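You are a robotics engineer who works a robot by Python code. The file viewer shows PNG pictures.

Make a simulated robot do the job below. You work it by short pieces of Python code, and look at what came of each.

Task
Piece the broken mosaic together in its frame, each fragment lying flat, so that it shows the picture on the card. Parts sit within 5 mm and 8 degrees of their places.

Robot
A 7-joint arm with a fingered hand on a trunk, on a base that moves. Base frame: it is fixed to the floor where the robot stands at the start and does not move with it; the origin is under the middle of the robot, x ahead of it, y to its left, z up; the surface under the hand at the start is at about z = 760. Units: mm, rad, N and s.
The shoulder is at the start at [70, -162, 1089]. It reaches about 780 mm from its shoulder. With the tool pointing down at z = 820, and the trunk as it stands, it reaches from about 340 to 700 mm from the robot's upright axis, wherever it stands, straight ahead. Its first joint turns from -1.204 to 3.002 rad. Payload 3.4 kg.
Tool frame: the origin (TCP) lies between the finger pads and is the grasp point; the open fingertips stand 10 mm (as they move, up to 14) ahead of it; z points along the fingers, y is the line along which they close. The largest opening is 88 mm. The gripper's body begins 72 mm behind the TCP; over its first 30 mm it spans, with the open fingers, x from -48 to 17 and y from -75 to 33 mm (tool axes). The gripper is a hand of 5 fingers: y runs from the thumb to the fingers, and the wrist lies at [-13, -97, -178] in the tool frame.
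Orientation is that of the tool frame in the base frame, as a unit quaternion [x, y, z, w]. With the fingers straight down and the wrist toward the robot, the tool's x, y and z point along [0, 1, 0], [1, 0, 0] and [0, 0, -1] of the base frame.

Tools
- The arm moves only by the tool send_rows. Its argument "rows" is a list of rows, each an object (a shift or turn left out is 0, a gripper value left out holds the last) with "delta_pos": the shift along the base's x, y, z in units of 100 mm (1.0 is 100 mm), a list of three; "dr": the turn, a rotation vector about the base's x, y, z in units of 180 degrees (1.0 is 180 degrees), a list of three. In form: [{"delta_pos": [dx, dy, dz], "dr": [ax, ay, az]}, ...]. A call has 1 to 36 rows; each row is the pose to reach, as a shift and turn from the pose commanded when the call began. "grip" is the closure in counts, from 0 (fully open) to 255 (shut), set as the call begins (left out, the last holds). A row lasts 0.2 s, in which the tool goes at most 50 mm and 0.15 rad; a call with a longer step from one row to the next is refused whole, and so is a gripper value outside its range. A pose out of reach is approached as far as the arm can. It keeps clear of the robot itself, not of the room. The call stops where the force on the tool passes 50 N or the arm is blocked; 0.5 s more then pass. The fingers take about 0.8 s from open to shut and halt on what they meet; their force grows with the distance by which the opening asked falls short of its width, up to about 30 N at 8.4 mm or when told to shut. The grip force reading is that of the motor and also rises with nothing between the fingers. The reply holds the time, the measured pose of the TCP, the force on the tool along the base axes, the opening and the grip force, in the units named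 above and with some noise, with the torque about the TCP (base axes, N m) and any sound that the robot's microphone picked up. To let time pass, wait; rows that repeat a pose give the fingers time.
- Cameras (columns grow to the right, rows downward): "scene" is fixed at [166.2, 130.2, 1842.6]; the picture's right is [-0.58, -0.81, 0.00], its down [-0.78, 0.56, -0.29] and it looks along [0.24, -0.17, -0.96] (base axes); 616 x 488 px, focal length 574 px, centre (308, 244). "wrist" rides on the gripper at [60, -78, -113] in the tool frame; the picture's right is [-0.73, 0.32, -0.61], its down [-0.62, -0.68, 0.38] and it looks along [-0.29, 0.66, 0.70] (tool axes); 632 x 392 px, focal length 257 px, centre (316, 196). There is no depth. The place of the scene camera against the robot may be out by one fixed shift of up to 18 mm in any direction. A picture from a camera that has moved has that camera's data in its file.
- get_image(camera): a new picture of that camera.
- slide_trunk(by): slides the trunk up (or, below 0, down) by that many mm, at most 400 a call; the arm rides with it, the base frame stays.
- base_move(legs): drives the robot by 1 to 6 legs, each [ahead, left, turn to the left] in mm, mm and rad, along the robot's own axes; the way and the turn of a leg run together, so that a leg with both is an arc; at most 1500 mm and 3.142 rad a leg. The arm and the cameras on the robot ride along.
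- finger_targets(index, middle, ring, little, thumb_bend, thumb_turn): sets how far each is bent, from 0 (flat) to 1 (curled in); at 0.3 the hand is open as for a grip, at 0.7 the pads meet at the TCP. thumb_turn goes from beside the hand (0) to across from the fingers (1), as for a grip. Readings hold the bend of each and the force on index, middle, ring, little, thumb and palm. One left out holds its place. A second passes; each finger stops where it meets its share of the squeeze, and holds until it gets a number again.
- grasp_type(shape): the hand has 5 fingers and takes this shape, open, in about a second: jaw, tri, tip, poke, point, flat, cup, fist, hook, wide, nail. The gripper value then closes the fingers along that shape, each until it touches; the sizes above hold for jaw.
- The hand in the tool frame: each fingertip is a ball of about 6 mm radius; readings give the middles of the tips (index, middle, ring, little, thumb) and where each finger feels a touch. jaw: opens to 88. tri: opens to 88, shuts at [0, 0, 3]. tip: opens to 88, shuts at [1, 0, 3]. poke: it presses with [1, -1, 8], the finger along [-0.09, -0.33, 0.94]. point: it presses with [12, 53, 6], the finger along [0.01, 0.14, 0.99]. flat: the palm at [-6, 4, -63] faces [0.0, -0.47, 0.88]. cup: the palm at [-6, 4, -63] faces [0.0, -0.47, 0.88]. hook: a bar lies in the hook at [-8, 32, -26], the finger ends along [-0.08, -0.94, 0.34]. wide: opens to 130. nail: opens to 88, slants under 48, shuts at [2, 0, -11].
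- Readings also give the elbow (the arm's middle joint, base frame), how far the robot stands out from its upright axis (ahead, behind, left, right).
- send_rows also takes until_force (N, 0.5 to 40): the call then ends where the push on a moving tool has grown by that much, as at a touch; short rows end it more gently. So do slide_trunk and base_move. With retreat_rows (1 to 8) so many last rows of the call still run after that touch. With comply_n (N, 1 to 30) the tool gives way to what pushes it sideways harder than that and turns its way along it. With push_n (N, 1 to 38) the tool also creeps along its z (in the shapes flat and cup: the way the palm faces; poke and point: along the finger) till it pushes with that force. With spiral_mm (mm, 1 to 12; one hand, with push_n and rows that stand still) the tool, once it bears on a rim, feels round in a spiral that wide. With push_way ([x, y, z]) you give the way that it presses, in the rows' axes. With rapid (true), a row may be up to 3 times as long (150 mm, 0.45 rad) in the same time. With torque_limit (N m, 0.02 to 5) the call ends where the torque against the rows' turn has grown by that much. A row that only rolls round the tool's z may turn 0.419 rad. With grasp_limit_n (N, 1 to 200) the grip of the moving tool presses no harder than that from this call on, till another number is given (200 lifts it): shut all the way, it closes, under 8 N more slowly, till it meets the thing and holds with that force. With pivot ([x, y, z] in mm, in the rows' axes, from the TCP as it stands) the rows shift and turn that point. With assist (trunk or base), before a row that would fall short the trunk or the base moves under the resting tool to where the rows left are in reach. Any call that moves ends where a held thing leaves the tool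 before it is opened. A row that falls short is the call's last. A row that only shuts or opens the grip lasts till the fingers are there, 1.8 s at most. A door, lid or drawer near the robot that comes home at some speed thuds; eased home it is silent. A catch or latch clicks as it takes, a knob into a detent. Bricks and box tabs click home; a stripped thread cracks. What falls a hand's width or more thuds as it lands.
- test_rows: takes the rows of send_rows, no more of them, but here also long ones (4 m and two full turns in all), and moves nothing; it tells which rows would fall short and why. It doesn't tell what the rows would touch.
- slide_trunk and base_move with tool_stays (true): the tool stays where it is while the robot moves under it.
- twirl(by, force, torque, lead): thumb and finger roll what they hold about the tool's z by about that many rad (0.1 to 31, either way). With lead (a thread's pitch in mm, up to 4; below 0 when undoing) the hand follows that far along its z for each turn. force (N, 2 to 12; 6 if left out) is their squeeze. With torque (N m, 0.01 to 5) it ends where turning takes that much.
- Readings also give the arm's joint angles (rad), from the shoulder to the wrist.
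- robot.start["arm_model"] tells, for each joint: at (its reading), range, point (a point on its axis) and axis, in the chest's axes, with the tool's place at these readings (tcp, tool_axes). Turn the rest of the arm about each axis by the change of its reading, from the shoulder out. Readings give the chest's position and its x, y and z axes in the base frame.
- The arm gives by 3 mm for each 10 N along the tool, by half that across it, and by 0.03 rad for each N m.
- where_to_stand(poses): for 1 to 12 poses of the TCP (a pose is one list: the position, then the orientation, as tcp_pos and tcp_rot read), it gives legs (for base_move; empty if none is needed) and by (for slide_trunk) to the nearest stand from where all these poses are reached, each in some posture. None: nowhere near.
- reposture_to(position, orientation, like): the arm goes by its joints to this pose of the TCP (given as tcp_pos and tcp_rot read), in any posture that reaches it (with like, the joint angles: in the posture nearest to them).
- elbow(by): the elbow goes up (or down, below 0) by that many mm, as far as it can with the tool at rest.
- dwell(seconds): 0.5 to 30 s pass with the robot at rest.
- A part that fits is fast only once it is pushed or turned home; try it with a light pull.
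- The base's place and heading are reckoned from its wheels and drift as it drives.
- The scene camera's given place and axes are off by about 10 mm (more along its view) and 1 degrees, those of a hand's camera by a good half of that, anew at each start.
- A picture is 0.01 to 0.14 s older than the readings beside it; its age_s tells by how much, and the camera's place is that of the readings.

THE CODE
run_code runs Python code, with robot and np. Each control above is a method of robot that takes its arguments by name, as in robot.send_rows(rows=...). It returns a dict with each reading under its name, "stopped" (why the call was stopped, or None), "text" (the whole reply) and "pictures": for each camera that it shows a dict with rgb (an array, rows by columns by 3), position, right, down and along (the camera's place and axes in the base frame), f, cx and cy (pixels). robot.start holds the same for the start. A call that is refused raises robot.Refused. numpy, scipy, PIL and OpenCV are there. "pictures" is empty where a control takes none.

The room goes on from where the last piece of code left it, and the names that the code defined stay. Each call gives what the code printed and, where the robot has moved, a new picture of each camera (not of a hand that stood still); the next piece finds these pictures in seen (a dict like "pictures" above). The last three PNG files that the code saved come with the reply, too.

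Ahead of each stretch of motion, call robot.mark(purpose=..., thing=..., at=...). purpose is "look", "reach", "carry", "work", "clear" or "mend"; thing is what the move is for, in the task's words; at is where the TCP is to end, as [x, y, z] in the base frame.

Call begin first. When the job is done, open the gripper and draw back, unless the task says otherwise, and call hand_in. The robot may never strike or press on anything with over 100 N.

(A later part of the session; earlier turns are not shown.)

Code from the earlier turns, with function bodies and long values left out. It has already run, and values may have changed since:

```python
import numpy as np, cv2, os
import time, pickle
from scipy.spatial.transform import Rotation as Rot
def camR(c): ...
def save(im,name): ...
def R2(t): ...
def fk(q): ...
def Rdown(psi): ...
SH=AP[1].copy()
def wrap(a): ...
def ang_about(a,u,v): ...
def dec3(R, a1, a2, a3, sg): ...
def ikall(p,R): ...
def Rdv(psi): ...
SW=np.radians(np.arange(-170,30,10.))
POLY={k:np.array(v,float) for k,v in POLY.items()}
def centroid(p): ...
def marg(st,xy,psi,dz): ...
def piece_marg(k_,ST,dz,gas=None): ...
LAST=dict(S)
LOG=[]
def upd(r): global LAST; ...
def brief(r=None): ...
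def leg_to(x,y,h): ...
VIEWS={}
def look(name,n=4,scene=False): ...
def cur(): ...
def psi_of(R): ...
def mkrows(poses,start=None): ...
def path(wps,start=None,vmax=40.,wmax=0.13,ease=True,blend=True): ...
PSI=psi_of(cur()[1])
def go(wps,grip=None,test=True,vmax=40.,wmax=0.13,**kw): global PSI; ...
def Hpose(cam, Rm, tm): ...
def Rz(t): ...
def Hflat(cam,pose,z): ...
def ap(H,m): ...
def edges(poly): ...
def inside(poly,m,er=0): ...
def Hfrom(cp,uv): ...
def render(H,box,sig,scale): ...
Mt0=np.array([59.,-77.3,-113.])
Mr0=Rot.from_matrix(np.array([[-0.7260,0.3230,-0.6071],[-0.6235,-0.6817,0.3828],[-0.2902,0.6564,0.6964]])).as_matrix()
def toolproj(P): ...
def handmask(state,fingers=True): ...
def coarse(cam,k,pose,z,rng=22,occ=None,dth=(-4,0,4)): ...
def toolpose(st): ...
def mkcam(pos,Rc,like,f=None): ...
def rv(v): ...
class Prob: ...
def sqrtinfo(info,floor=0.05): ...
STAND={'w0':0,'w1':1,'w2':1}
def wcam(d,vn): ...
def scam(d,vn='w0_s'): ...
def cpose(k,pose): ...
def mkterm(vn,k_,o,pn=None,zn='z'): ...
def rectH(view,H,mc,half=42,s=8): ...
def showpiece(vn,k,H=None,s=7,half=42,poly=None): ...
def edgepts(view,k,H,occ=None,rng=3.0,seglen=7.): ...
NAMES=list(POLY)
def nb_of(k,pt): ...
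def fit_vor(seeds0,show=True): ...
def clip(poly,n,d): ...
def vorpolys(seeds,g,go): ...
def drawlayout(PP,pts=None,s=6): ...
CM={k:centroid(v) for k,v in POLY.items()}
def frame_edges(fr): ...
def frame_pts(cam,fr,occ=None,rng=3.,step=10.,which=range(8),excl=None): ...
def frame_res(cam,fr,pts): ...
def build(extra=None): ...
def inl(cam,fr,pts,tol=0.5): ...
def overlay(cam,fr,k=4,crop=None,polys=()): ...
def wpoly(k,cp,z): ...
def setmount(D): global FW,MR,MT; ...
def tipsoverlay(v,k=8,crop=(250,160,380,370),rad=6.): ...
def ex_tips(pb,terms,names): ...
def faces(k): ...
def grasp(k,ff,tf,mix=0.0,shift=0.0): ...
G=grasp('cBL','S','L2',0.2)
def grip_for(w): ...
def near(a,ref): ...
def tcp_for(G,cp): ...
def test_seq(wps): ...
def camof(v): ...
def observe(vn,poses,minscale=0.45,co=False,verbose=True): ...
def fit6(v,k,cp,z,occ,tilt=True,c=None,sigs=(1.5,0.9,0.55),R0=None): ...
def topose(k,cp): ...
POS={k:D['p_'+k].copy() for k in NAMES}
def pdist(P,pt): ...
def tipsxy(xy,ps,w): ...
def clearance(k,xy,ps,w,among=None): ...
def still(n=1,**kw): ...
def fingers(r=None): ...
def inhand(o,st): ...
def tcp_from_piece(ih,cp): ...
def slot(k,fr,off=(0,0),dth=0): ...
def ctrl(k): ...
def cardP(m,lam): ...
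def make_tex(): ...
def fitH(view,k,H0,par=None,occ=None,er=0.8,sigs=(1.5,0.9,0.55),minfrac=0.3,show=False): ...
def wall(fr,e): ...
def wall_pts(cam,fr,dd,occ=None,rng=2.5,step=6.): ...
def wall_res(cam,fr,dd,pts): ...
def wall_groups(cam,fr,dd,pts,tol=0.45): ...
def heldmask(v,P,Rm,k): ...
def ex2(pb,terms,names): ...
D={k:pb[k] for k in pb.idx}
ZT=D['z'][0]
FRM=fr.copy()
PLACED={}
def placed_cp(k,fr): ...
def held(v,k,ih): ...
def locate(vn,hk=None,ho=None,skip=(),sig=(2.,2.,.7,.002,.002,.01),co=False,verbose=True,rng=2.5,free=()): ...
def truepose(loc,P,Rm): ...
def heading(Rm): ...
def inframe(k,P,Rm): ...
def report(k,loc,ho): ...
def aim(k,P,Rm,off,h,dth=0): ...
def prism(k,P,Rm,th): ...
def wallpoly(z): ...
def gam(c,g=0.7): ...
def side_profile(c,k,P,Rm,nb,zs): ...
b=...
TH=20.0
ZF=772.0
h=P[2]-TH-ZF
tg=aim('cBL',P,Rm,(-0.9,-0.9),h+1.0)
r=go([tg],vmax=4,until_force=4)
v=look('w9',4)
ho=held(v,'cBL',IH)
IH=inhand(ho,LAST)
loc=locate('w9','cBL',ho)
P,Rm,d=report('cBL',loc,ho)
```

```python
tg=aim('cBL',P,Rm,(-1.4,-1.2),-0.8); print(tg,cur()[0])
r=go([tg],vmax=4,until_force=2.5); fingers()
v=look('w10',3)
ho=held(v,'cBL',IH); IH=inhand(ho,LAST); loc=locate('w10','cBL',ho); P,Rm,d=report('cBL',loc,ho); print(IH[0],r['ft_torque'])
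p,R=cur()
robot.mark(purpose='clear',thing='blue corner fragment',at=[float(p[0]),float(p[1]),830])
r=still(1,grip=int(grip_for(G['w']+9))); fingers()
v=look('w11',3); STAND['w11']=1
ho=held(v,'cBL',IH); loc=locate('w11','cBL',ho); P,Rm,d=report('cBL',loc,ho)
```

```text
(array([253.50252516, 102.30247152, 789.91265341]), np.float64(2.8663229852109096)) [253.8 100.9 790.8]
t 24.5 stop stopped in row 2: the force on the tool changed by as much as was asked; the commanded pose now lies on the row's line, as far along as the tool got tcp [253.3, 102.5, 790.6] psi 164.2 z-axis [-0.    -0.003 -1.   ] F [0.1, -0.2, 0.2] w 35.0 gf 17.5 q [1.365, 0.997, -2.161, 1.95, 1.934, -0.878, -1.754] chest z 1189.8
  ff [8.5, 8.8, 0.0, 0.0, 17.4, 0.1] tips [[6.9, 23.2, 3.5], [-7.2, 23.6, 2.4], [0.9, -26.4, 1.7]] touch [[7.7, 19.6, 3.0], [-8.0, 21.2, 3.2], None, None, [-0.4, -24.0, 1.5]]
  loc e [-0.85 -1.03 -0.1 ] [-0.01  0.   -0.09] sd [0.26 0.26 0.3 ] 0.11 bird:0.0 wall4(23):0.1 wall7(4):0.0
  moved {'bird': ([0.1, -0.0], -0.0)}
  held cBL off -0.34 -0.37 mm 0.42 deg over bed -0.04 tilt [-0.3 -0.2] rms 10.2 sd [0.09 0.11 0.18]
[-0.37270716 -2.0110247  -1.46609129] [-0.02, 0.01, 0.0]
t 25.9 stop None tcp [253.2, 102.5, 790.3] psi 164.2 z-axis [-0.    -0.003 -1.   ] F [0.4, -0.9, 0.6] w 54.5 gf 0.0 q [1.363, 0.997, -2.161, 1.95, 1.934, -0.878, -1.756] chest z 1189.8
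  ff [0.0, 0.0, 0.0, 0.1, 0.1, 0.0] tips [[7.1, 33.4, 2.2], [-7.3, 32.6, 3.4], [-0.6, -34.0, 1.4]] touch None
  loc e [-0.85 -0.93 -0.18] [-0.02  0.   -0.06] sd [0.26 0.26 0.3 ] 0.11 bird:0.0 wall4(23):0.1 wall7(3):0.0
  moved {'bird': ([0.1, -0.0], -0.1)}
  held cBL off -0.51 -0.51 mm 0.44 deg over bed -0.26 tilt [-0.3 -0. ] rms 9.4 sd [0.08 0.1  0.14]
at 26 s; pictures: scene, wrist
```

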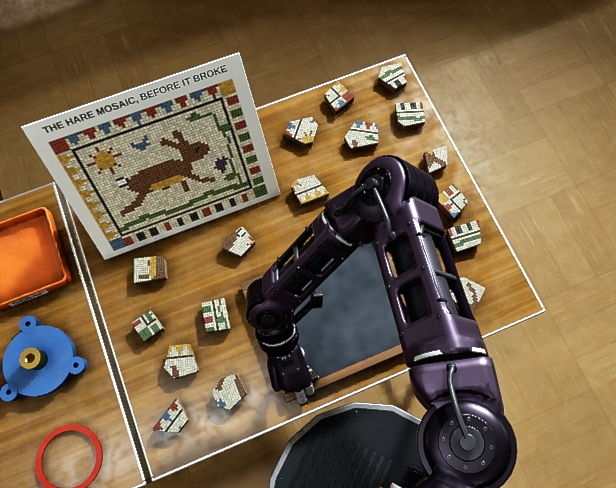

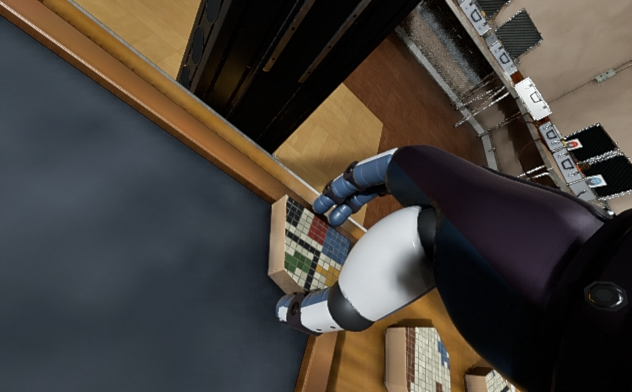

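```python
PLACED['cBL']=d.copy(); ZF=771.9; DD=FRM[6]-ZF
from scipy.optimize import minimize
def mpoly(k,d): return (POLY[k]-CM[k])@R2(d[2]).T+CM[k]+d[:2]
def sep(A,B):
    n,dd=edges(A); s1=((B@n.T)-dd).min(0).max(); n,dd=edges(B); s2=((A@n.T)-dd).min(0).max(); return max(s1,s2)
WA,WB=126.0,101.1
def gaps(k,d,walls=True,lim=12):
    A=mpoly(k,np.asarray(d,float)); out={}
    for j,dj in PLACED.items():
        if j!=k and np.linalg.norm(CM[j]-CM[k])<95:
            s=sep(A,mpoly(j,dj))
            if s<lim: out[j]=s
    if walls:
        for nm,s in (('W',A[:,0].min()+WA),('E',WA-A[:,0].max()),('S',A[:,1].min()+WB),('N',WB-A[:,1].max())):
            if s<lim: out[nm]=s
    return out
def fg(g): return {k:round(float(v),2) for k,v in g.items()}
def best_off(k,want,clear,rad=4.,th=0.):
    """offset nearest to want that has this clearance, else the one with the most"""
    g=np.mgrid[-rad:rad+.01:0.1,-rad:rad+.01:0.1].reshape(2,-1).T+np.asarray(want)[:2]
    A=mpoly(k,np.r_[0,0,th]); mn=np.full(len(g),99.); nA,dA=edges(A)
    for j,dj in PLACED.items():
        if j==k or np.linalg.norm(CM[j]-CM[k])>95: continue
        B=mpoly(j,dj); nB,dB=edges(B)
        s=np.maximum((((B@nA.T)-dA).min(0)-g@nA.T).max(1),(((A@nB.T)-dB).min(0)+g@nB.T).max(1)); mn=np.minimum(mn,s)
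    for s in (A[:,0].min()+g[:,0]+WA,WA-A[:,0].max()-g[:,0],A[:,1].min()+g[:,1]+WB,WB-A[:,1].max()-g[:,1]): mn=np.minimum(mn,s)
    cost=np.linalg.norm(g-np.asarray(want)[:2],axis=1)+12*np.maximum(clear-mn,0); i=cost.argmin()
    return g[i],mn[i]
def pref_psi(xy,ps,base=None):
    bx,by,bh=base or LAST['robot x, y, heading']; sh=np.array([bx,by])+R2(bh)@SH[:2]; d=xy-sh
    return near(ps,np.arctan2(d[1],d[0])+np.radians(50))
def plan(k,ff,tf,mix=0.2,shift=0.,test=True,adj=(0,0)):
    G=grasp(k,ff,tf,mix,shift); xy,ps=tcp_for(G,POS[k]); xy2,ps2=tcp_for(G,slot(k,FRM))
    G['ps']=pref_psi(xy,ps)+2*np.pi*adj[0]; G['ps2']=pref_psi(xy2,ps2)+2*np.pi*adj[1]; G['xy']=xy; G['xy2']=xy2
    p,R=cur()
    print(k,'fingers',ff,'thumb',tf,'w %.1f off %.1f mg %.1f'%(G['w'],G['off'],G['mg']),'pick',xy.round(),round(np.degrees(G['ps'])),'place',xy2.round(),round(np.degrees(G['ps2'])),'clear',clearance(k,xy,ps,G['w']+13,[j for j in NAMES if j not in PLACED]))
    if test:
        tx=test_seq([((p[0],p[1],max(p[2],828)),PSI),((*xy,828),G['ps']),((*xy,778),G['ps']),((*xy,832),G['ps']),((*xy2,832),G['ps2']),((*xy2,790),G['ps2'])])
        G['ok']=tx.startswith('every row is in reach'); print('   ',tx.split('\nfingertips')[0][:600])
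    return G
for a in [('cBR','S','R2'),('cBR','B3','E'),('R1','cTR','R2'),('R1','E','head'),('R1','R2','cTR'),('L2','W','haunch'),('L2','haunch','W'),('T2','N','bird'),('T2','bird','N')]: plan(*a)
```

```text
cBR fingers S thumb R2 w 40.8 off 0.0 mg 13.8 pick [481. 281.] 93 place [ 210. -100.] 168 clear [(np.float64(53.8), 'L2'), (np.float64(62.4), 'belly')]
    every row is in reach
cBR fingers B3 thumb E w 41.7 off 0.0 mg 13.5 pick [482. 280.] 2 place [ 211. -100.] 78 clear [(np.float64(19.0), 'L2'), (np.float64(45.1), 'belly')]
    every row is in reach
R1 fingers cTR thumb R2 w 55.8 off 0.0 mg 14.2 pick [426. 167.] 155 place [ 313. -121.] -15 clear [(np.float64(39.5), 'L2'), (np.float64(66.1), 'bird')]
    every row is in reach
R1 fingers E thumb head w 43.1 off 0.0 mg 19.0 pick [427. 168.] 68 place [ 312. -122.] -102 clear [(np.float64(33.8), 'L2'), (np.float64(57.3), 'cBR')]
    would fall short: row 9, 10, 11, 12 (row 9: joint 3, 6, 7 at its end (1 is at the shoulder); short by 10.0 mm and 0.925 rad; another posture of the arm reaches the last pose; with assist the robot looks for a place from which the rows are in reach)
R1 fingers R2 thumb cTR w 55.9 off 0.0 mg 14.1 pick [427. 167.] -22 place [ 311. -121.] 168 clear [(np.float64(49.2), 'L2'), (np.float64(66.7), 'bird')]
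    would fall short: row 7, 8, 9, 10 (row 7: joint 6, 7 at its end (1 is at the shoulder); short by 11.0 mm and 1.676 rad; another posture of the arm reaches the last pose; with assist the robot looks for a place from which the rows are in reach)
L2 fingers W thumb haunch w 55.4 off 0.0 mg 10.6 pick [394. 261.] -26 place [302.  86.] 80 clear [(np.float64(20.3), 'T2'), (np.float64(24.1), 'cBR')]
    would fall short: row 7, 8, 9, 10 (row 7: joint 3, 6, 7 at its end (1 is at the shoulder); short by 12.0 mm and 1.606 rad; another posture of the arm reaches the last pose; with assist the robot looks for a place from which the rows are in reach)
L2 fingers haunch thumb W w 55.6 off 0.0 mg 10.1 pick [392. 262.] 159 place [301.  85.] -94 clear [(np.float64(18.4), 'T2'), (np.float64(25.5), 'cBR')]
    would fall short: row 10, 11 (row 10: joint 3, 6, 7 at its end (1 is at the shoulder); short by 2.0 mm and 0.297 rad; another posture of the arm reaches the last pose; with assist the robot looks for a place from which the rows are in reach)
T2 fingers N thumb bird w 40.0 off 0.0 mg 11.6 pick [312. 324.] 20 place [390. -25.] -12 clear [(np.float64(43.4), 'L2'), (np.float64(58.0), 'bird')]
    every row is in reach
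T2 fingers bird thumb N w 40.0 off 1.5 mg 5.9 pick [311. 322.] 199 place [388. -26.] 167 clear [(np.float64(49.1), 'L2'), (np.float64(50.8), 'bird')]
    every row is in reach
at 26 s; pictures: scene, wrist
```

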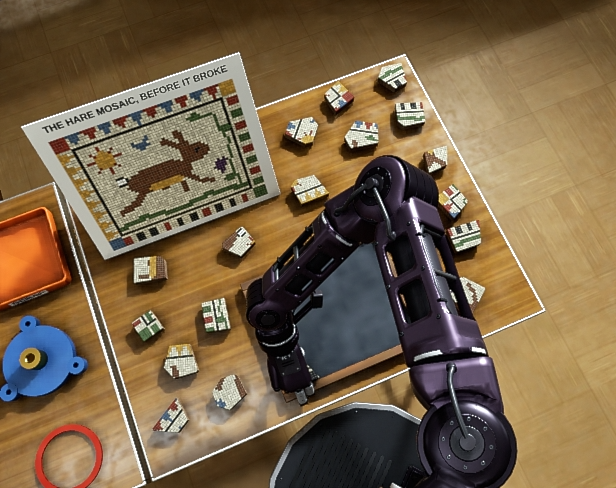

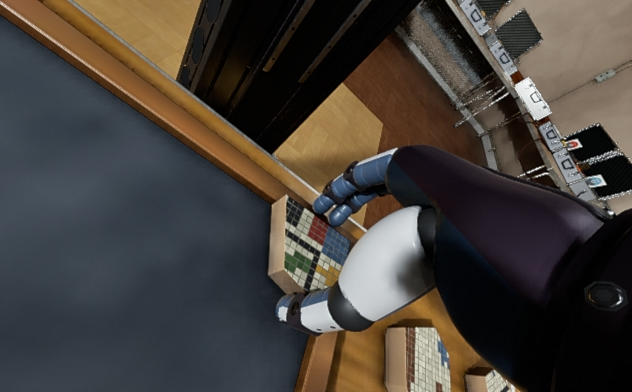

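```python
LABEL={'cBL':'blue corner fragment','cBR':'green corner fragment','cTL':'red corner fragment','cTR':'yellow corner fragment','L1':'upper left edge fragment','L2':'lower left edge fragment','R1':'upper right edge fragment','R2':'lower right edge fragment','T1':'top edge fragment with the sun','T2':'middle top edge fragment','T3':'top edge fragment with the ear tip','B1':'left bottom edge fragment','B2':'middle bottom edge fragment','B3':'right bottom edge fragment','tail':'fragment with the tail','bird':'fragment with the bird','head':"fragment with the hare's head",'haunch':'fragment with the hind leg','belly':'fragment with the belly','paw':'fragment with the front paw'}
NV=[11]
def shot(n=3):
    NV[0]+=1; vn='w%d'%NV[0]; look(vn,n); STAND[vn]=CURST; return vn
CURST=1
def mark(purpose,k,at): robot.mark(purpose=purpose,thing=LABEL.get(k,k),at=[round(float(a),1) for a in at])
def find_loose(vn,k):
    v=VIEWS[vn]; c=camof(v); occ=handmask(v['state']); best=None
    for rng,dth in ((8,(-3,0,3)),(45,range(-40,41,5))):
        s_,pose=coarse(c,k,topose(k,POS[k]),ZT,rng=rng,dth=dth)
        o=fit6(v,k,cpose(k,pose),ZT,occ,tilt=False)
        if o is not None and o['rms']<max(0.3*o['con'],10) and abs(o['P'][2]-ZT)<3.5: return o
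    raise RuntimeError('fragment not found')
def approach(G,rise=True):
    k=G['k']; p,R=cur(); xy=G['xy']
    mark('reach',k,(*xy,ZT-1))
    wps=([((p[0],p[1],max(p[2],826)),PSI)] if rise else [])+[((*xy,826),G['ps']),((*xy,806),G['ps'])]
    go(wps,wmax=0.145,vmax=45)
    return sight(G)
def sight(G):
    k=G['k']; vn=shot(); o=find_loose(vn,k); G['o']=o
    print('  seen',k,o['P'].round(1),'%.1f deg'%np.degrees(o['cp'][2]),'expected',POS[k][:2].round(1),'%.1f'%np.degrees(wrap(POS[k][2])),'rms %.1f con %.1f'%(o['rms'],o['con']))
    G['shift']=np.linalg.norm(o['P'][:2]-POS[k][:2]); G['vn']=vn
    return o
def pick(G,depth=1.0,force=16):
    k=G['k']; o=G['o']; xy,ps=tcp_for(G,o['cp']); ps=near(ps,PSI); z=o['P'][2]-depth; p,R=cur()
    wps=[((*xy,z),ps)]
    if np.linalg.norm(xy-p[:2])>4: wps=[((*xy,p[2]-6),ps)]+wps
    r=go(wps,vmax=14,grip=grip_for(min(G['w']+13,87)),until_force=4)
    assert r['stopped'] is None
    r=still(1,grip=255,grasp_limit_n=force)
    if r['finger forces'][4]<0.7*force: r=still(2)
    fingers()
    vn=shot(); v=VIEWS[vn]; ho=fit6(v,k,o['cp'],o['P'][2],handmask(v['state'])); G['ih']=inhand(ho,v['state']); G['ho']=ho
    print('  in hand',G['ih'][0].round(2),'tilt',np.degrees(G['ih'][1][:2,2]).round(1),'turned %.1f'%np.degrees(wrap(ho['cp'][2]-o['cp'][2])),'rms %.1f con %.1f'%(ho['rms'],ho['con']))
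def measure(G,n=3,**kw):
    k=G['k']; vn=shot(n); ho=held(VIEWS[vn],k,G['ih'])
    if ho is None or ho['rms']>max(0.35*ho['con'],12): raise RuntimeError('held fragment not seen as expected %s'%(ho and (ho['rms'],ho['con']),))
    G['ih']=inhand(ho,LAST); loc=locate(vn,k,ho,**kw); P,Rm,d=report(k,loc,ho); G.update(P=P,Rm=Rm,d=d,loc=loc,vn=vn,h=P[2]-TH-ZF)
    print('  gaps',fg(gaps(k,d,lim=6)),'in hand',G['ih'][0].round(2))
def carry(G,off,h,via=()):
    k=G['k']; p,R=cur(); xy2,ps2=tcp_from_piece(G['ih'],slot(k,FRM,off)); ps2=near(ps2,G['ps2']); z=ZF+TH+h+G['ih'][0][2]
    mark('carry',k,(*xy2,ZF+TH-1)); zt=max(832,z+14)
    go([((p[0],p[1],zt),PSI)]+list(via)+[((*xy2,zt),ps2),((*xy2,z),ps2)],wmax=0.145,vmax=45); fingers()
def step(G,off,h,vmax=6,force=3.,dth=0.,**kw):
    tg=aim(G['k'],G['P'],G['Rm'],off,h,dth); print('  step',(tg[0]-cur()[0]).round(2),'%.2f deg'%np.degrees(tg[1]-near(psi_of(cur()[1]),PSI)))
    r=go([tg],vmax=vmax,until_force=force,**kw); return r
def release(G,extra=9):
    k=G['k']; p,R=cur(); mark('clear',k,(p[0],p[1],826))
    still(1,grip=int(grip_for(min(G['w']+extra,88)))); fingers()
    vn=shot(); v=VIEWS[vn]; p,R=cur(); P=p+R@G['ih'][0]; P[2]-=G['h']
    ho=fit6(v,k,np.r_[P[:2],heading(R@G['ih'][1])],P[2],handmask(v['state']))
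    loc=locate(vn,k,ho); P,Rm,d=report(k,loc,ho); G.update(P=P,Rm=Rm,d=d,loc=loc,vn=vn,h=P[2]-TH-ZF)
    print('  gaps',fg(gaps(k,d,lim=6))); PLACED[k]=d.copy()
def showloc(G,crop=(170,130,420,392),k=5,name='a.png',g=0.75):
    ps=prism(G['k'],G['P'],G['Rm'],TH)+[(wallpoly(ZF),(0,255,255))]+[(wpoly(j,placed_cp(j,FRM),ZF+TH),(255,255,0)) for j in PLACED if j!=G['k']]
    save(overlay(gam(G['loc']['cam'],g),None,k,crop,ps),name)
G=plan('cBR','S','R2',test=False)
approach(G)
```

```text
cBR fingers S thumb R2 w 40.8 off 0.0 mg 13.8 pick [481. 281.] 93 place [ 210. -100.] 168 clear [(np.float64(53.8), 'L2'), (np.float64(62.4), 'belly')]
t 28.8 stop None tcp [480.2, 278.2, 806.3] psi 92.7 z-axis [-0.004 -0.002 -1.   ] F [-0.2, -0.4, 0.3] w 54.5 gf 0.0 q [1.368, 0.606, -2.005, 1.157, 2.309, -0.536, -1.059] chest z 1190.7
  seen cBR [481.8 278.2 780. ] -177.4 deg expected [480.9 279.8] -177.5 rms 10.0 con 55.0
at 29 s; pictures: scene, wrist
```

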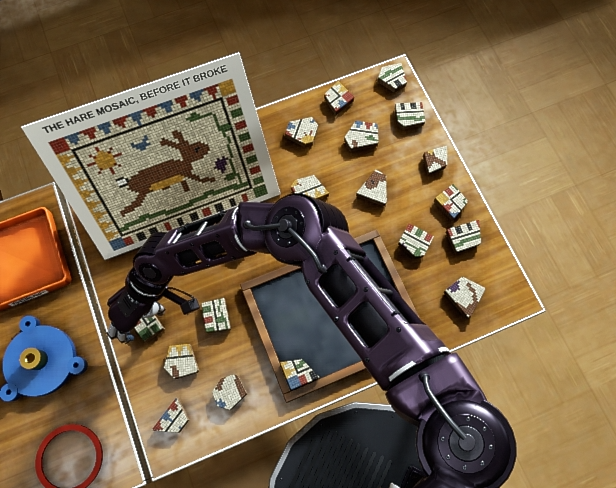

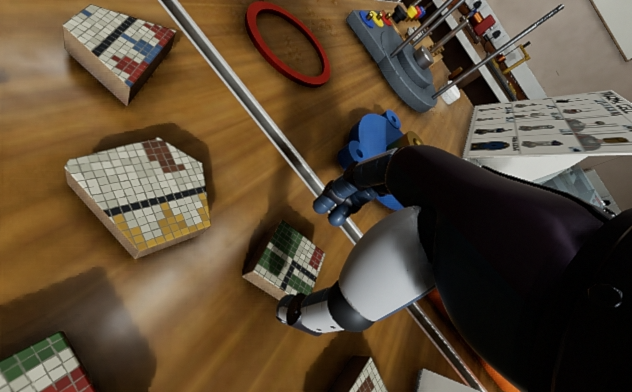

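```python
pick(G)
carry(G,(-1.5,1.5),14)
measure(G); showloc(G,(0,0,420,392),4)
```

```text
t 30.5 stop None tcp [483.3, 281.6, 778.3] psi 92.9 z-axis [-0.002 -0.002 -1.   ] F [-0.9, -0.5, 0.4] w 54.5 gf 0.1 q [1.272, 0.56, -1.936, 1.035, 2.321, -0.562, -1.143] chest z 1190.6
t 32.1 stop None tcp [483.4, 281.5, 778.5] psi 92.9 z-axis [-0.002 -0.002 -1.   ] F [-0.3, -0.6, -0.2] w 32.9 gf 16.6 q [1.272, 0.562, -1.936, 1.035, 2.32, -0.56, -1.141] chest z 1190.6
  ff [7.4, 7.6, 0.1, 0.1, 14.8, 0.0] tips [[7.0, 22.6, 3.9], [-7.0, 22.8, 2.6], [-0.1, -24.6, 1.8]] touch [[7.2, 18.4, 3.9], [-7.4, 18.8, 2.5], None, None, [-0.2, -20.5, 1.6]]
  in hand [ 2.1  -1.79 -1.74] tilt [0.4 0.8] turned 0.1 rms 9.8 con 51.8
t 36.1 stop None tcp [209.9, -96.1, 803.8] psi 168.4 z-axis [ 0.002  0.007 -1.   ] F [-0.3, -0.1, -0.5] w 32.1 gf 15.8 q [1.285, 1.639, -2.164, 2.079, 1.773, -1.108, -2.229] chest z 1187.1
  ff [8.3, 7.7, 0.0, 0.0, 16.0, 0.0] tips [[6.6, 22.7, 2.8], [-6.6, 21.7, 2.8], [1.4, -24.4, 1.0]] touch [[6.9, 19.9, 2.6], [-6.7, 18.5, 3.2], None, None, [1.0, -20.9, 2.3]]
  loc e [-0.44 -1.27  0.16] [-0.    0.01 -0.08] sd [0.29 0.18 0.28] 0.11 paw:0.0 wall1(9):0.2 wall4(10):0.3
  moved {'paw': ([-0.1, -0.1], 0.1)}
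  held cBR off -0.40 -0.20 mm -0.88 deg over bed 13.34 tilt [-0.1 -0.2] rms 8.0 sd [0.14 0.17 0.26]
  gaps {'E': 1.53, 'S': 1.03} in hand [ 2.47 -1.81 -1.3 ]
at 36 s; pictures: scene, wrist, a.png
```

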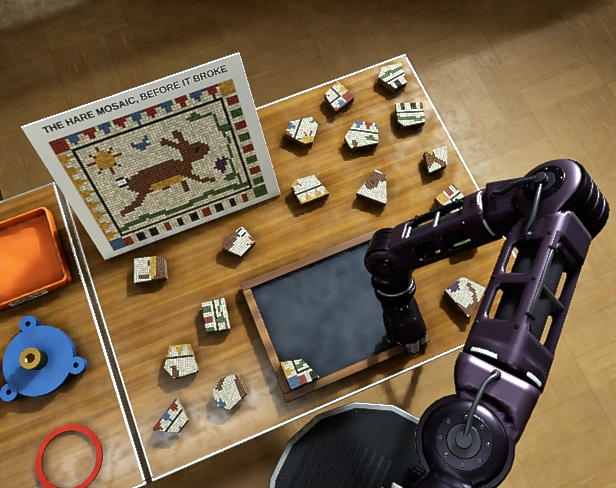

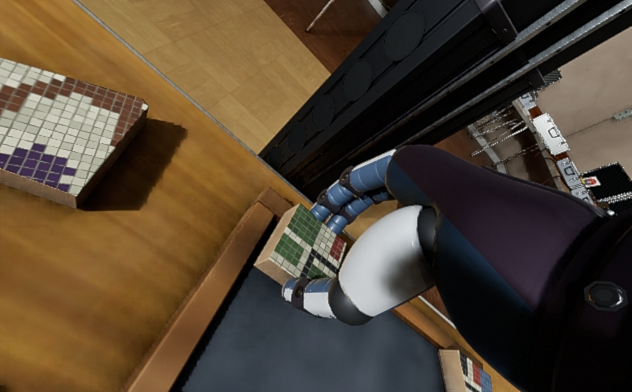

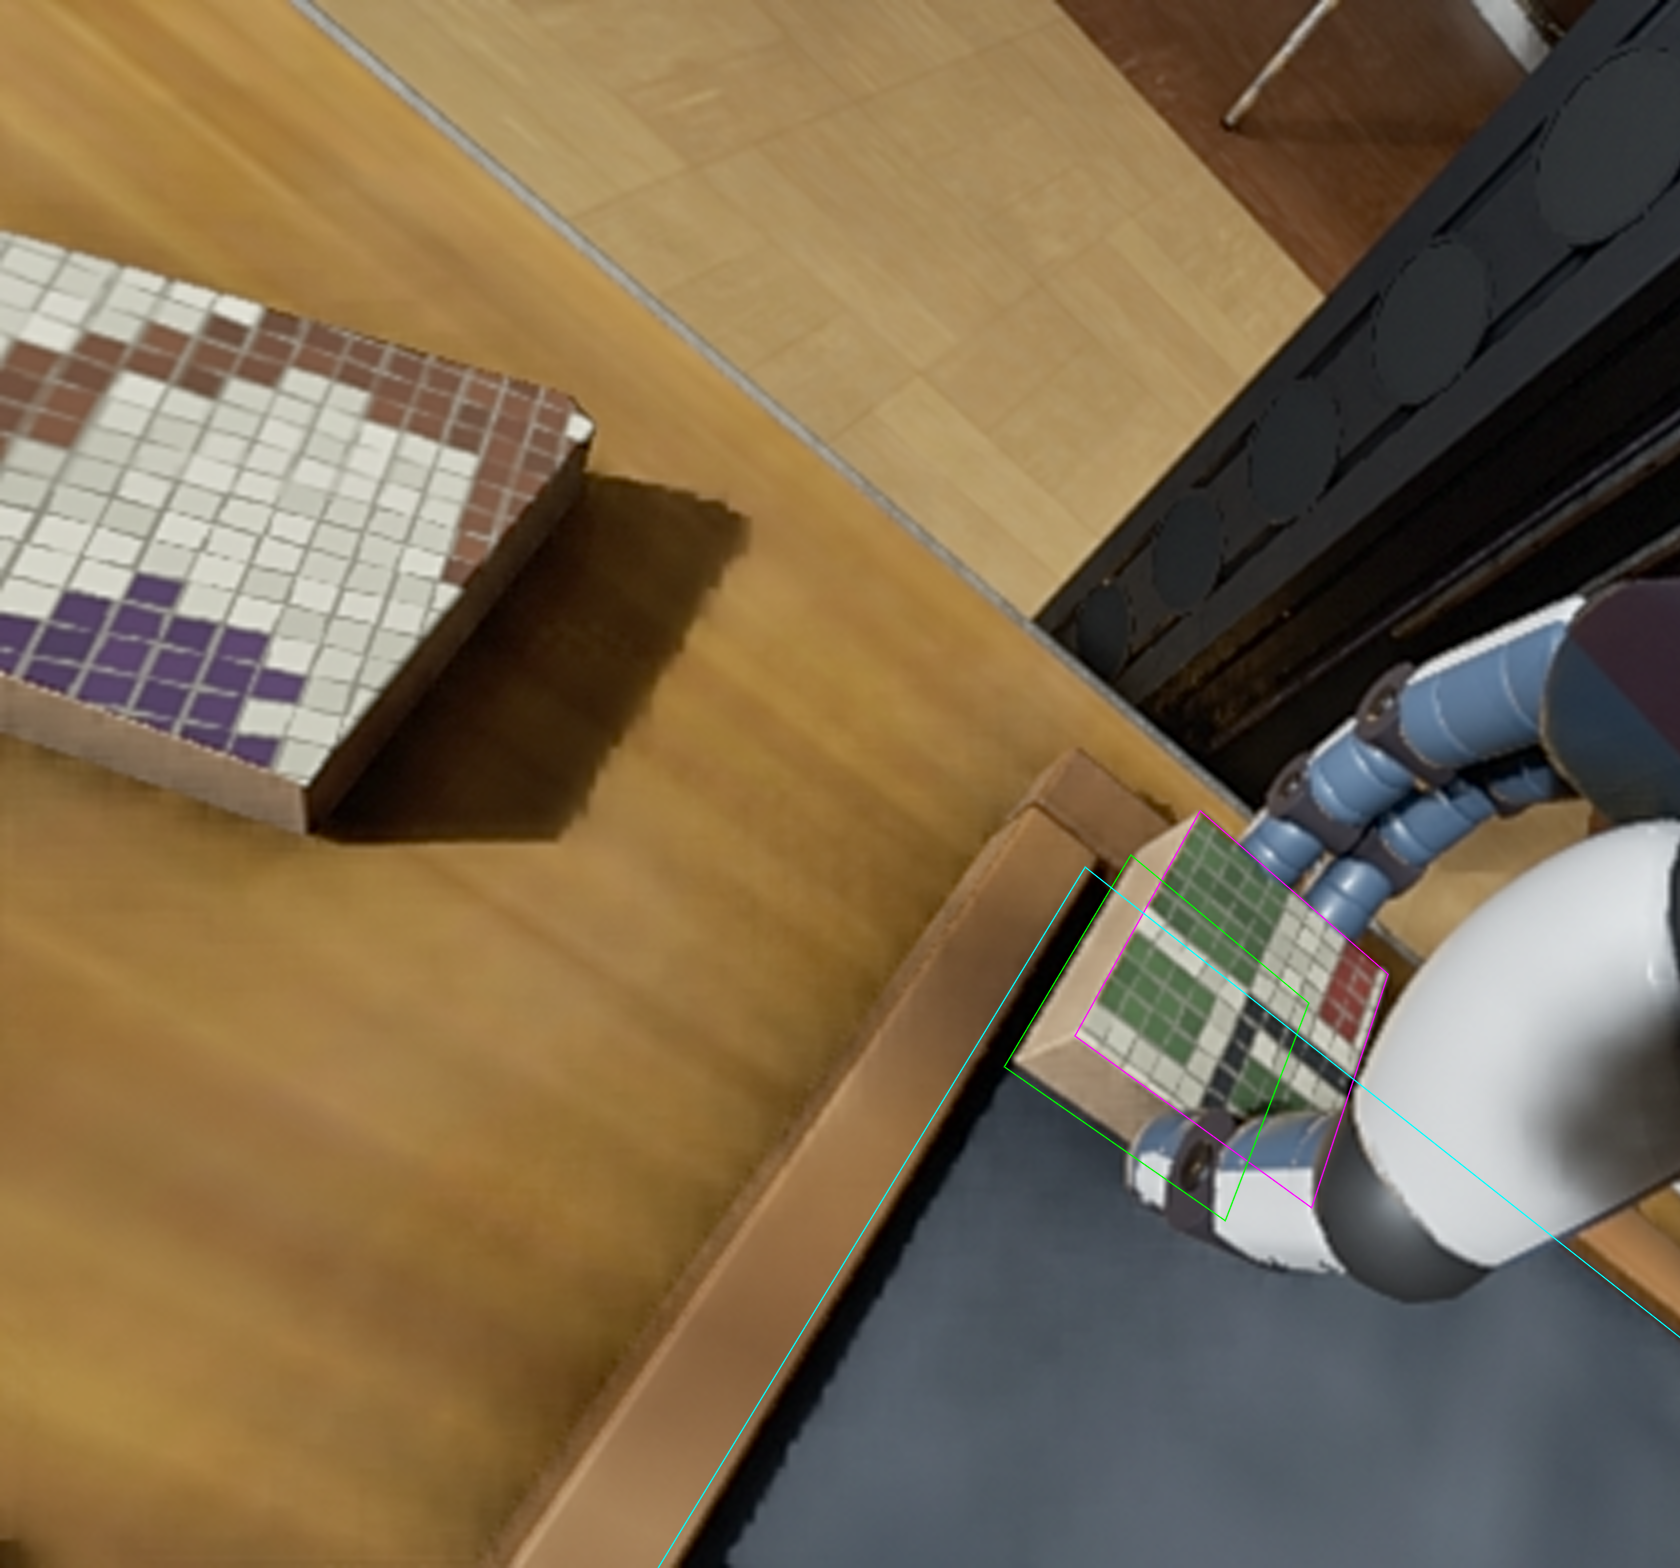

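```python
HIST=[]
def steps(G,lst,vmax=6,force=2.5,dth=0.,**kw):
    tgs=[aim(G['k'],G['P'],G['Rm'],off,h,dth) for off,h in lst]; p,R=cur(); ps0=near(psi_of(R),PSI)
    # straight legs, no corner cutting
    X=[];prev=np.r_[p,ps0]
    for t_,a in tgs:
        b=np.r_[t_,a]; n=max(1,int(np.ceil(np.linalg.norm((b-prev)[:3])/vmax))); X+=[prev+(b-prev)*(i+1)/n for i in range(n)]; prev=b
    rows=mkrows([(x[:3],Rdown(x[3])) for x in X]); d0=G['d'].copy(); h0=G['h']
    r=upd(robot.send_rows(rows=rows,until_force=force,**kw)); globals()['PSI']=X[-1][3]; brief()
    HIST.append((G['k'],np.r_[d0[:2],h0],np.r_[lst[-1][0],lst[-1][1]],r['stopped'])); return r
steps(G,[((-0.8,0.8),8),((-0.8,0.8),2.5),((1.8,-1.8),2.0)],vmax=4)
measure(G)
```

```text
t 37.7 stop None tcp [208.4, -97.0, 792.9] psi 168.8 z-axis [-0.003  0.    -1.   ] F [-0.1, -0.7, 0.0] w 32.3 gf 16.0 q [1.26, 1.602, -2.182, 2.047, 1.773, -1.072, -2.241] chest z 1187.1
  loc e [-0.14 -1.81 -0.21] [ 0.02  0.   -0.  ] sd [0.29 0.18 0.27] 0.12 paw:0.1 wall1(8):0.2 wall4(7):0.3
  moved {'paw': ([-0.2, -0.0], 0.1)}
  held cBR off 1.06 -0.97 mm 0.08 deg over bed 2.25 tilt [-0.3 -0.3] rms 8.2 sd [0.15 0.17 0.27]
  gaps {'E': 0.36, 'S': 0.55} in hand [ 2.3  -1.89 -1.46]
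at 38 s; pictures: scene, wrist
```

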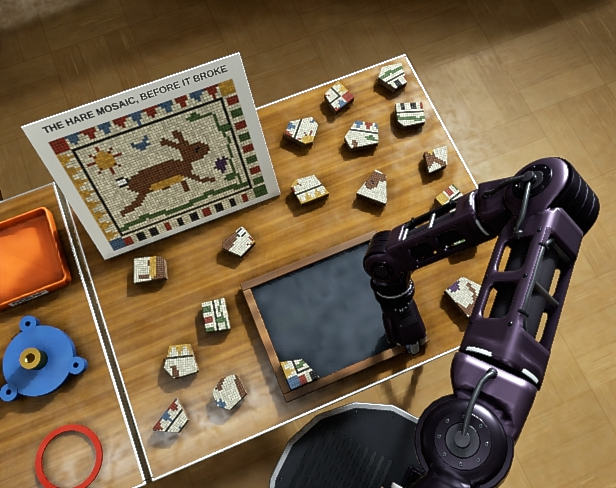

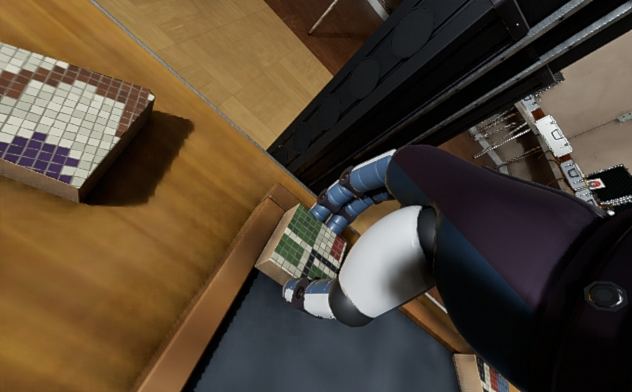

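```python
def setdown(G,h=-0.2):
    r=upd(robot.send_rows(rows=[{'delta_pos':[0,0,-(G['h']-h)/100],'dr':[0,0,0]}],until_force=2.)); brief(); G['h']=0.
setdown(G); release(G)
G=plan('R1','cTR','R2')
if G['ok']: approach(G)
```

```text
t 38.4 stop None tcp [208.8, -96.4, 791.9] psi 168.8 z-axis [-0.001  0.002 -1.   ] F [-0.7, -0.2, -0.8] w 32.3 gf 16.3 q [1.255, 1.595, -2.185, 2.04, 1.775, -1.065, -2.246] chest z 1187.1
t 39.8 stop None tcp [208.6, -96.6, 792.0] psi 168.8 z-axis [-0.003  0.    -1.   ] F [-0.1, 0.2, 0.9] w 50.1 gf 0.1 q [1.255, 1.597, -2.185, 2.042, 1.775, -1.065, -2.246] chest z 1187.1
  ff [0.0, 0.1, 0.0, 0.1, 0.0, 0.0] tips [[6.8, 31.4, 2.7], [-7.1, 30.5, 3.0], [0.8, -32.1, 1.9]] touch None
  loc e [-0.03 -2.59 -1.1 ] [ 0.07 -0.   -0.04] sd [0.29 0.17 0.27] 0.12 paw:0.2 wall1(8):0.0 wall4(6):0.2
  moved {'paw': ([-0.1, -0.1], 0.0)}
  held cBR off 1.12 -0.59 mm 0.23 deg over bed -0.03 tilt [ 0.1 -0.1] rms 8.4 sd [0.11 0.13 0.2 ]
  gaps {'E': 0.25, 'S': 0.87}
R1 fingers cTR thumb R2 w 55.8 off 0.0 mg 14.2 pick [426. 167.] 155 place [ 313. -121.] -15 clear [(np.float64(39.5), 'L2'), (np.float64(66.1), 'bird')]
    would fall short: row 9, 10 (row 9: joint 5 at its end (1 is at the shoulder); short by 6.0 mm and 0.471 rad; another posture of the arm reaches the last pose; with assist the robot looks for a place from which the rows are in reach)
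at 40 s; pictures: scene, wrist
```

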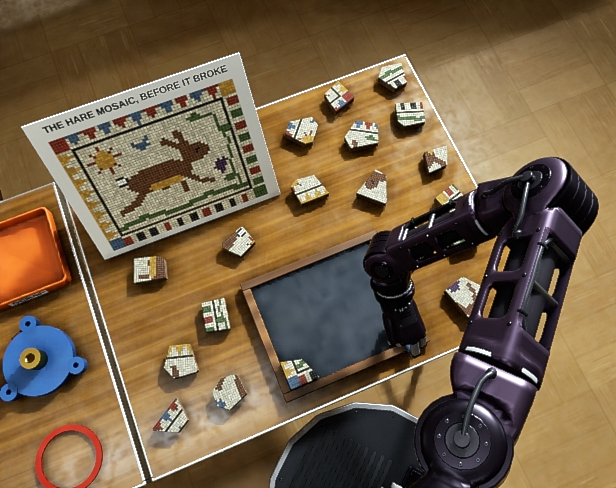

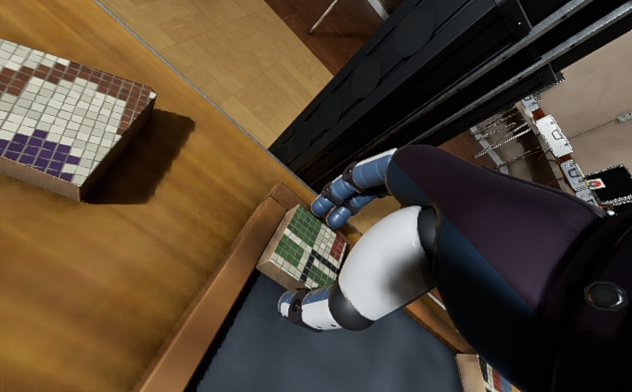

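```python
def chest():
    Ca=np.array(LAST['chest axes']).T; return np.array(LAST['chest position']),Ca
def ikinfo(xy,z,ps,base=None,cz=None):
    if base is None: cp,Ca=chest()
    else: cp=np.r_[base[:2],cz];Ca=Rz(base[2])
    q,mg,el=ikall((Ca.T@(np.r_[xy,z]-cp))[None],(Ca.T@Rdown(ps))[None])
    for b in (0,1): print('   br',b,''.join('.' if v<0 else str(min(9,int(v*10))) for v in mg[0,:,b]),q[0,mg[0,:,b].argmax(),b].round(2))
q,mg,el=ikall((chest()[1].T@(cur()[0]-chest()[0]))[None],(chest()[1].T@cur()[1])[None]); i=np.unravel_index(np.abs(q-LAST['joint angles']).sum(-1).argmin(),mg.shape); print(i,np.degrees(SW[i[1]]))
for a in [('R1','cTR','R2'),('L2','W','haunch'),('L2','haunch','W'),('T2','N','bird'),('T2','bird','N')]:
    G_=plan(*a); ikinfo(G_['xy'],778,G_['ps']); ikinfo(G_['xy2'],790,G_['ps2'])
```

```text
(np.int64(0), np.int64(4), np.int64(1)) -130.0
R1 fingers cTR thumb R2 w 55.8 off 0.0 mg 14.2 pick [426. 167.] 155 place [ 313. -121.] -15 clear [(np.float64(39.5), 'L2'), (np.float64(66.1), 'bird')]
    would fall short: row 9, 10 (row 9: joint 5 at its end (1 is at the shoulder); short by 6.0 mm and 0.471 rad; another posture of the arm reaches the last pose; with assist the robot looks for a place from which the rows are in reach)
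   br 0 ...02210............ [ 1.41  0.58 -2.28  1.01 -0.52  1.15  0.89]
   br 1 ...02210............ [ 1.41  0.58 -2.28  1.01  2.62 -1.15 -2.25]
   br 0 .............0...... [-0.57  0.11  0.73  2.27 -2.86  1.24 -2.84]
   br 1 022....0122221...... [-0.76  1.73 -0.57  2.27 -0.2  -1.09  2.55]
L2 fingers W thumb haunch w 55.4 off 0.0 mg 10.6 pick [394. 261.] -26 place [302.  86.] 80 clear [(np.float64(20.3), 'T2'), (np.float64(37.3), 'R1')]
    would fall short: row 7, 8, 9, 10 (row 7: joint 3 at its end (1 is at the shoulder); short by 49.0 mm and 4.224 rad; another posture of the arm reaches the last pose; with assist the robot looks for a place from which the rows are in reach)
   br 0 ....10.............. [ 1.54  0.18 -2.43  1.63 -2.09  1.27 -0.44]
   br 1 ....10.............. [ 1.54  0.18 -2.43  1.63  1.06 -1.27  2.71]
   br 0 .....2.0123210...... [-0.38  0.87 -0.05  2.15 -2.07  0.99  2.61]
   br 1 ....0333333210...... [ 1.05  1.37 -1.94  2.15  0.65 -0.32  0.34]
L2 fingers haunch thumb W w 55.6 off 0.0 mg 10.1 pick [392. 262.] 159 place [301.  85.] -94 clear [(np.float64(18.4), 'T2'), (np.float64(41.5), 'bird')]
    would fall short: row 10, 11 (row 10: joint 3, 6, 7 at its end (1 is at the shoulder); short by 1.0 mm and 0.297 rad; another posture of the arm reaches the last pose; with assist the robot looks for a place from which the rows are in reach)
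   br 0 ...022110........... [ 1.41  0.34 -2.31  0.94 -0.46  1.12  0.96]
   br 1 ....12110........... [ 1.35  0.38 -2.13  0.94  2.5  -1.17 -2.11]
   br 0 ....0............... [ 1.58  0.51 -2.49  1.98 -1.64  1.31  0.46]
   br 1 ....0............... [ 1.58  0.51 -2.49  1.98  1.5  -1.31 -2.68]
T2 fingers N thumb bird w 40.0 off 0.0 mg 11.6 pick [312. 324.] 20 place [390. -25.] -12 clear [(np.float64(43.4), 'L2'), (np.float64(58.0), 'bird')]
    would fall short: row 9, 10 (row 9: joint 3, 7 at its end (1 is at the shoulder); short by 80.0 mm and 1.274 rad; another posture of the arm reaches the last pose; with assist the robot looks for a place from which the rows are in reach)
   br 0 ....0100............ [ 1.46  0.18 -2.35  1.86 -2.59  1.25 -0.8 ]
   br 1 ....0100............ [ 1.46  0.18 -2.35  1.86  0.55 -1.25  2.34]
   br 0 .................... [ 0.2   1.37 -1.01  2.17 -2.95  1.21 -1.24]
   br 1 ....022111000000.... [ 0.96  1.39 -1.85  2.17  0.19 -1.17  2.08]
T2 fingers bird thumb N w 40.0 off 1.5 mg 5.9 pick [311. 322.] 199 place [388. -26.] 167 clear [(np.float64(49.1), 'L2'), (np.float64(50.8), 'bird')]
    every row is in reach
   br 0 ...010.............. [ 1.41  0.01 -2.36  0.9  -0.61  1.31  0.7 ]
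   br 1 ...010.............. [ 1.41  0.01 -2.36  0.9   2.53 -1.31 -2.44]
   br 0 ...010.............. [ 1.48  1.07 -2.31  1.36 -0.86  1.23  0.64]
   br 1 ...010.............. [ 1.48  1.07 -2.31  1.36  2.28 -1.23 -2.5 ]
at 40 s; pictures: scene, wrist
```

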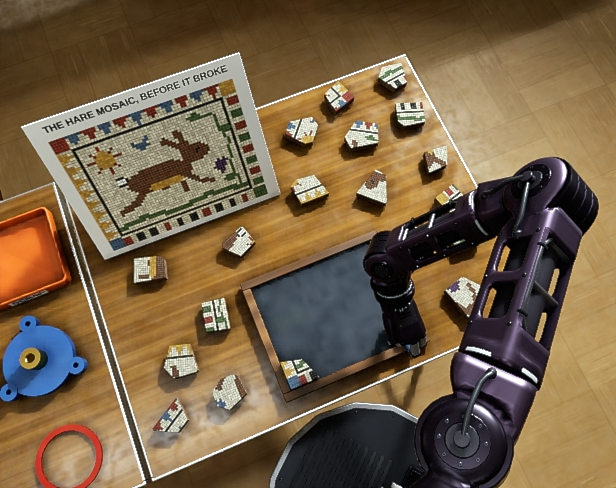

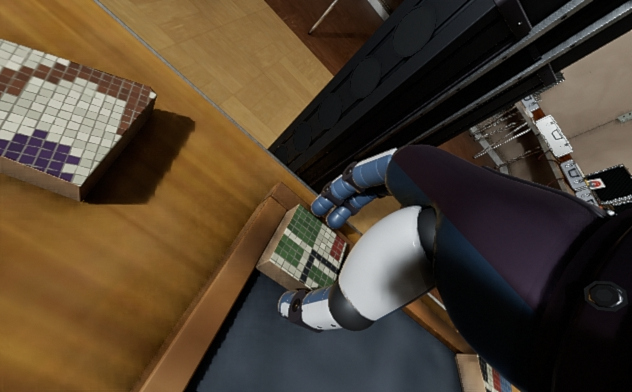

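```python
VARS=[None,(0,.3),(0,.7),(40,.5),(40,.25),(40,.75),(90,.5),(90,.25),(90,.75),(0,.1),(0,.9),(150,.5)]
def via_of(var,a,pa,b,pb_,z):
    if var is None: return []
    m=(np.asarray(a)[:2]+np.asarray(b)[:2])/2+(np.asarray(var[2:4]) if len(var)>2 else 0)
    return [((m[0],m[1],z+var[0]),pa+(pb_-pa)*var[1])]
def test_seq(wps,stepa=0.45):
    while True:
        X=[];p,R=cur();prev=np.r_[p,near(psi_of(R),PSI)]
        for w in wps:
            a=np.r_[w[0],w[1]]; n=int(np.ceil(max(abs(a[3]-prev[3])/stepa,1e-3)))
            X+=[prev+(a-prev)*(i+1)/n for i in range(n)]; prev=a
        if len(X)<=36: break
        stepa*=1.3
    return robot.test_rows(rows=mkrows([(x[:3],Rdown(x[3])) for x in X]))['text']
okk=lambda tx: tx.startswith('every row is in reach')
def wps_app(G,var,rise=True):
    p,R=cur(); xy=G['xy']
    return ([((p[0],p[1],max(p[2],826)),PSI)] if rise else [])+via_of(var,p,PSI,xy,G['ps'],826)+[((*xy,826),G['ps']),((*xy,806),G['ps'])]
def wps_car(G,var,xy=None,ps=None,xy2=None,ps2=None,z=790,zt=832):
    xy=G['xy'] if xy is None else xy; ps=G['ps'] if ps is None else ps; xy2=G['xy2'] if xy2 is None else xy2; ps2=G['ps2'] if ps2 is None else ps2
    return [((*xy,zt),ps)]+via_of(var,xy,ps,xy2,ps2,zt)+[((*xy2,zt),ps2),((*xy2,z),ps2)]
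def route(G,rise=True,maxa=4,verbose=True):
    n=0
    for va in VARS:
        A=wps_app(G,va,rise)+[((*G['xy'],778),G['ps'])]
        tx=test_seq(A)
        if not okk(tx): continue
        for vc in VARS:
            tx=test_seq(A+wps_car(G,vc))
            if okk(tx): G['va']=va;G['vc']=vc;G['ok']=True; print('  route',va,vc); return True
        n+=1
        if n>=maxa: break
    G['ok']=False; print('  no route',n,tx[:300]); return False
def approach(G,rise=True):
    mark('reach',G['k'],(*G['xy'],ZT-1)); go(wps_app(G,G.get('va'),rise),wmax=0.145,vmax=45); return sight(G)
def carry(G,off,h):
    k=G['k']; p,R=cur(); xy2,ps2=tcp_from_piece(G['ih'],slot(k,FRM,off)); ps2=near(ps2,G['ps2']); z=ZF+TH+h+G['ih'][0][2]
    mark('carry',k,(*xy2,ZF+TH-1)); zt=max(832,z+16)
    for vc in [G.get('vc')]+VARS:
        w=wps_car(G,vc,p[:2],PSI,xy2,ps2,z,zt); X=path(w,wmax=0.145,vmax=45)
        if len(X)>35: continue
        X=np.vstack([X,np.r_[xy2,790,ps2]])
        if okk(robot.test_rows(rows=mkrows([(x[:3],Rdown(x[3])) for x in X]))['text']): break
    else: raise RuntimeError('no way to carry')
    go(w,wmax=0.145,vmax=45,test=False); fingers()
t=time.time()
for a in [('R1','cTR','R2'),('L2','W','haunch'),('T2','N','bird')]:
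    G_=plan(*a,test=False); route(G_,maxa=2); print(time.time()-t)
```

```text
R1 fingers cTR thumb R2 w 55.8 off 0.0 mg 14.2 pick [426. 167.] 155 place [ 313. -121.] -15 clear [(np.float64(39.5), 'L2'), (np.float64(66.1), 'bird')]
  no route 2 would fall short: row 14, 15 (row 14: joint 5 at its end (1 is at the shoulder); short by 5.0 mm and 0.471 rad; another posture of the arm reaches the last pose; with assist the robot looks for a place from which the rows are in reach)
fingertips at the last pose, as now bent (base frame): [[344.0, 
66.14274907112122
L2 fingers W thumb haunch w 55.4 off 0.0 mg 10.6 pick [394. 261.] -26 place [302.  86.] 80 clear [(np.float64(20.3), 'T2'), (np.float64(37.3), 'R1')]
  no route 0 would fall short: row 5, 6, 7, 8, 9, 10, 11 (row 5: joint 4 at its end (1 is at the shoulder); short by 14.0 mm and 0.105 rad; another posture of the arm reaches the last pose; with assist the robot looks for a place from which the rows are in reach)
fingertips at the last pose, as now bent (base fr
94.79792261123657
T2 fingers N thumb bird w 40.0 off 0.0 mg 11.6 pick [312. 324.] 20 place [390. -25.] -12 clear [(np.float64(43.4), 'L2'), (np.float64(58.0), 'bird')]
  no route 2 would fall short: row 12, 13, 14 (row 12: joint 4 at its end (1 is at the shoulder); short by 24.0 mm and 0.035 rad; another posture of the arm reaches the last pose; with assist the robot looks for a place from which the rows are in reach)
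fingertips at the last pose, as now bent (base frame): [[42
165.62242317199707
at 40 s; pictures: scene, wrist
```

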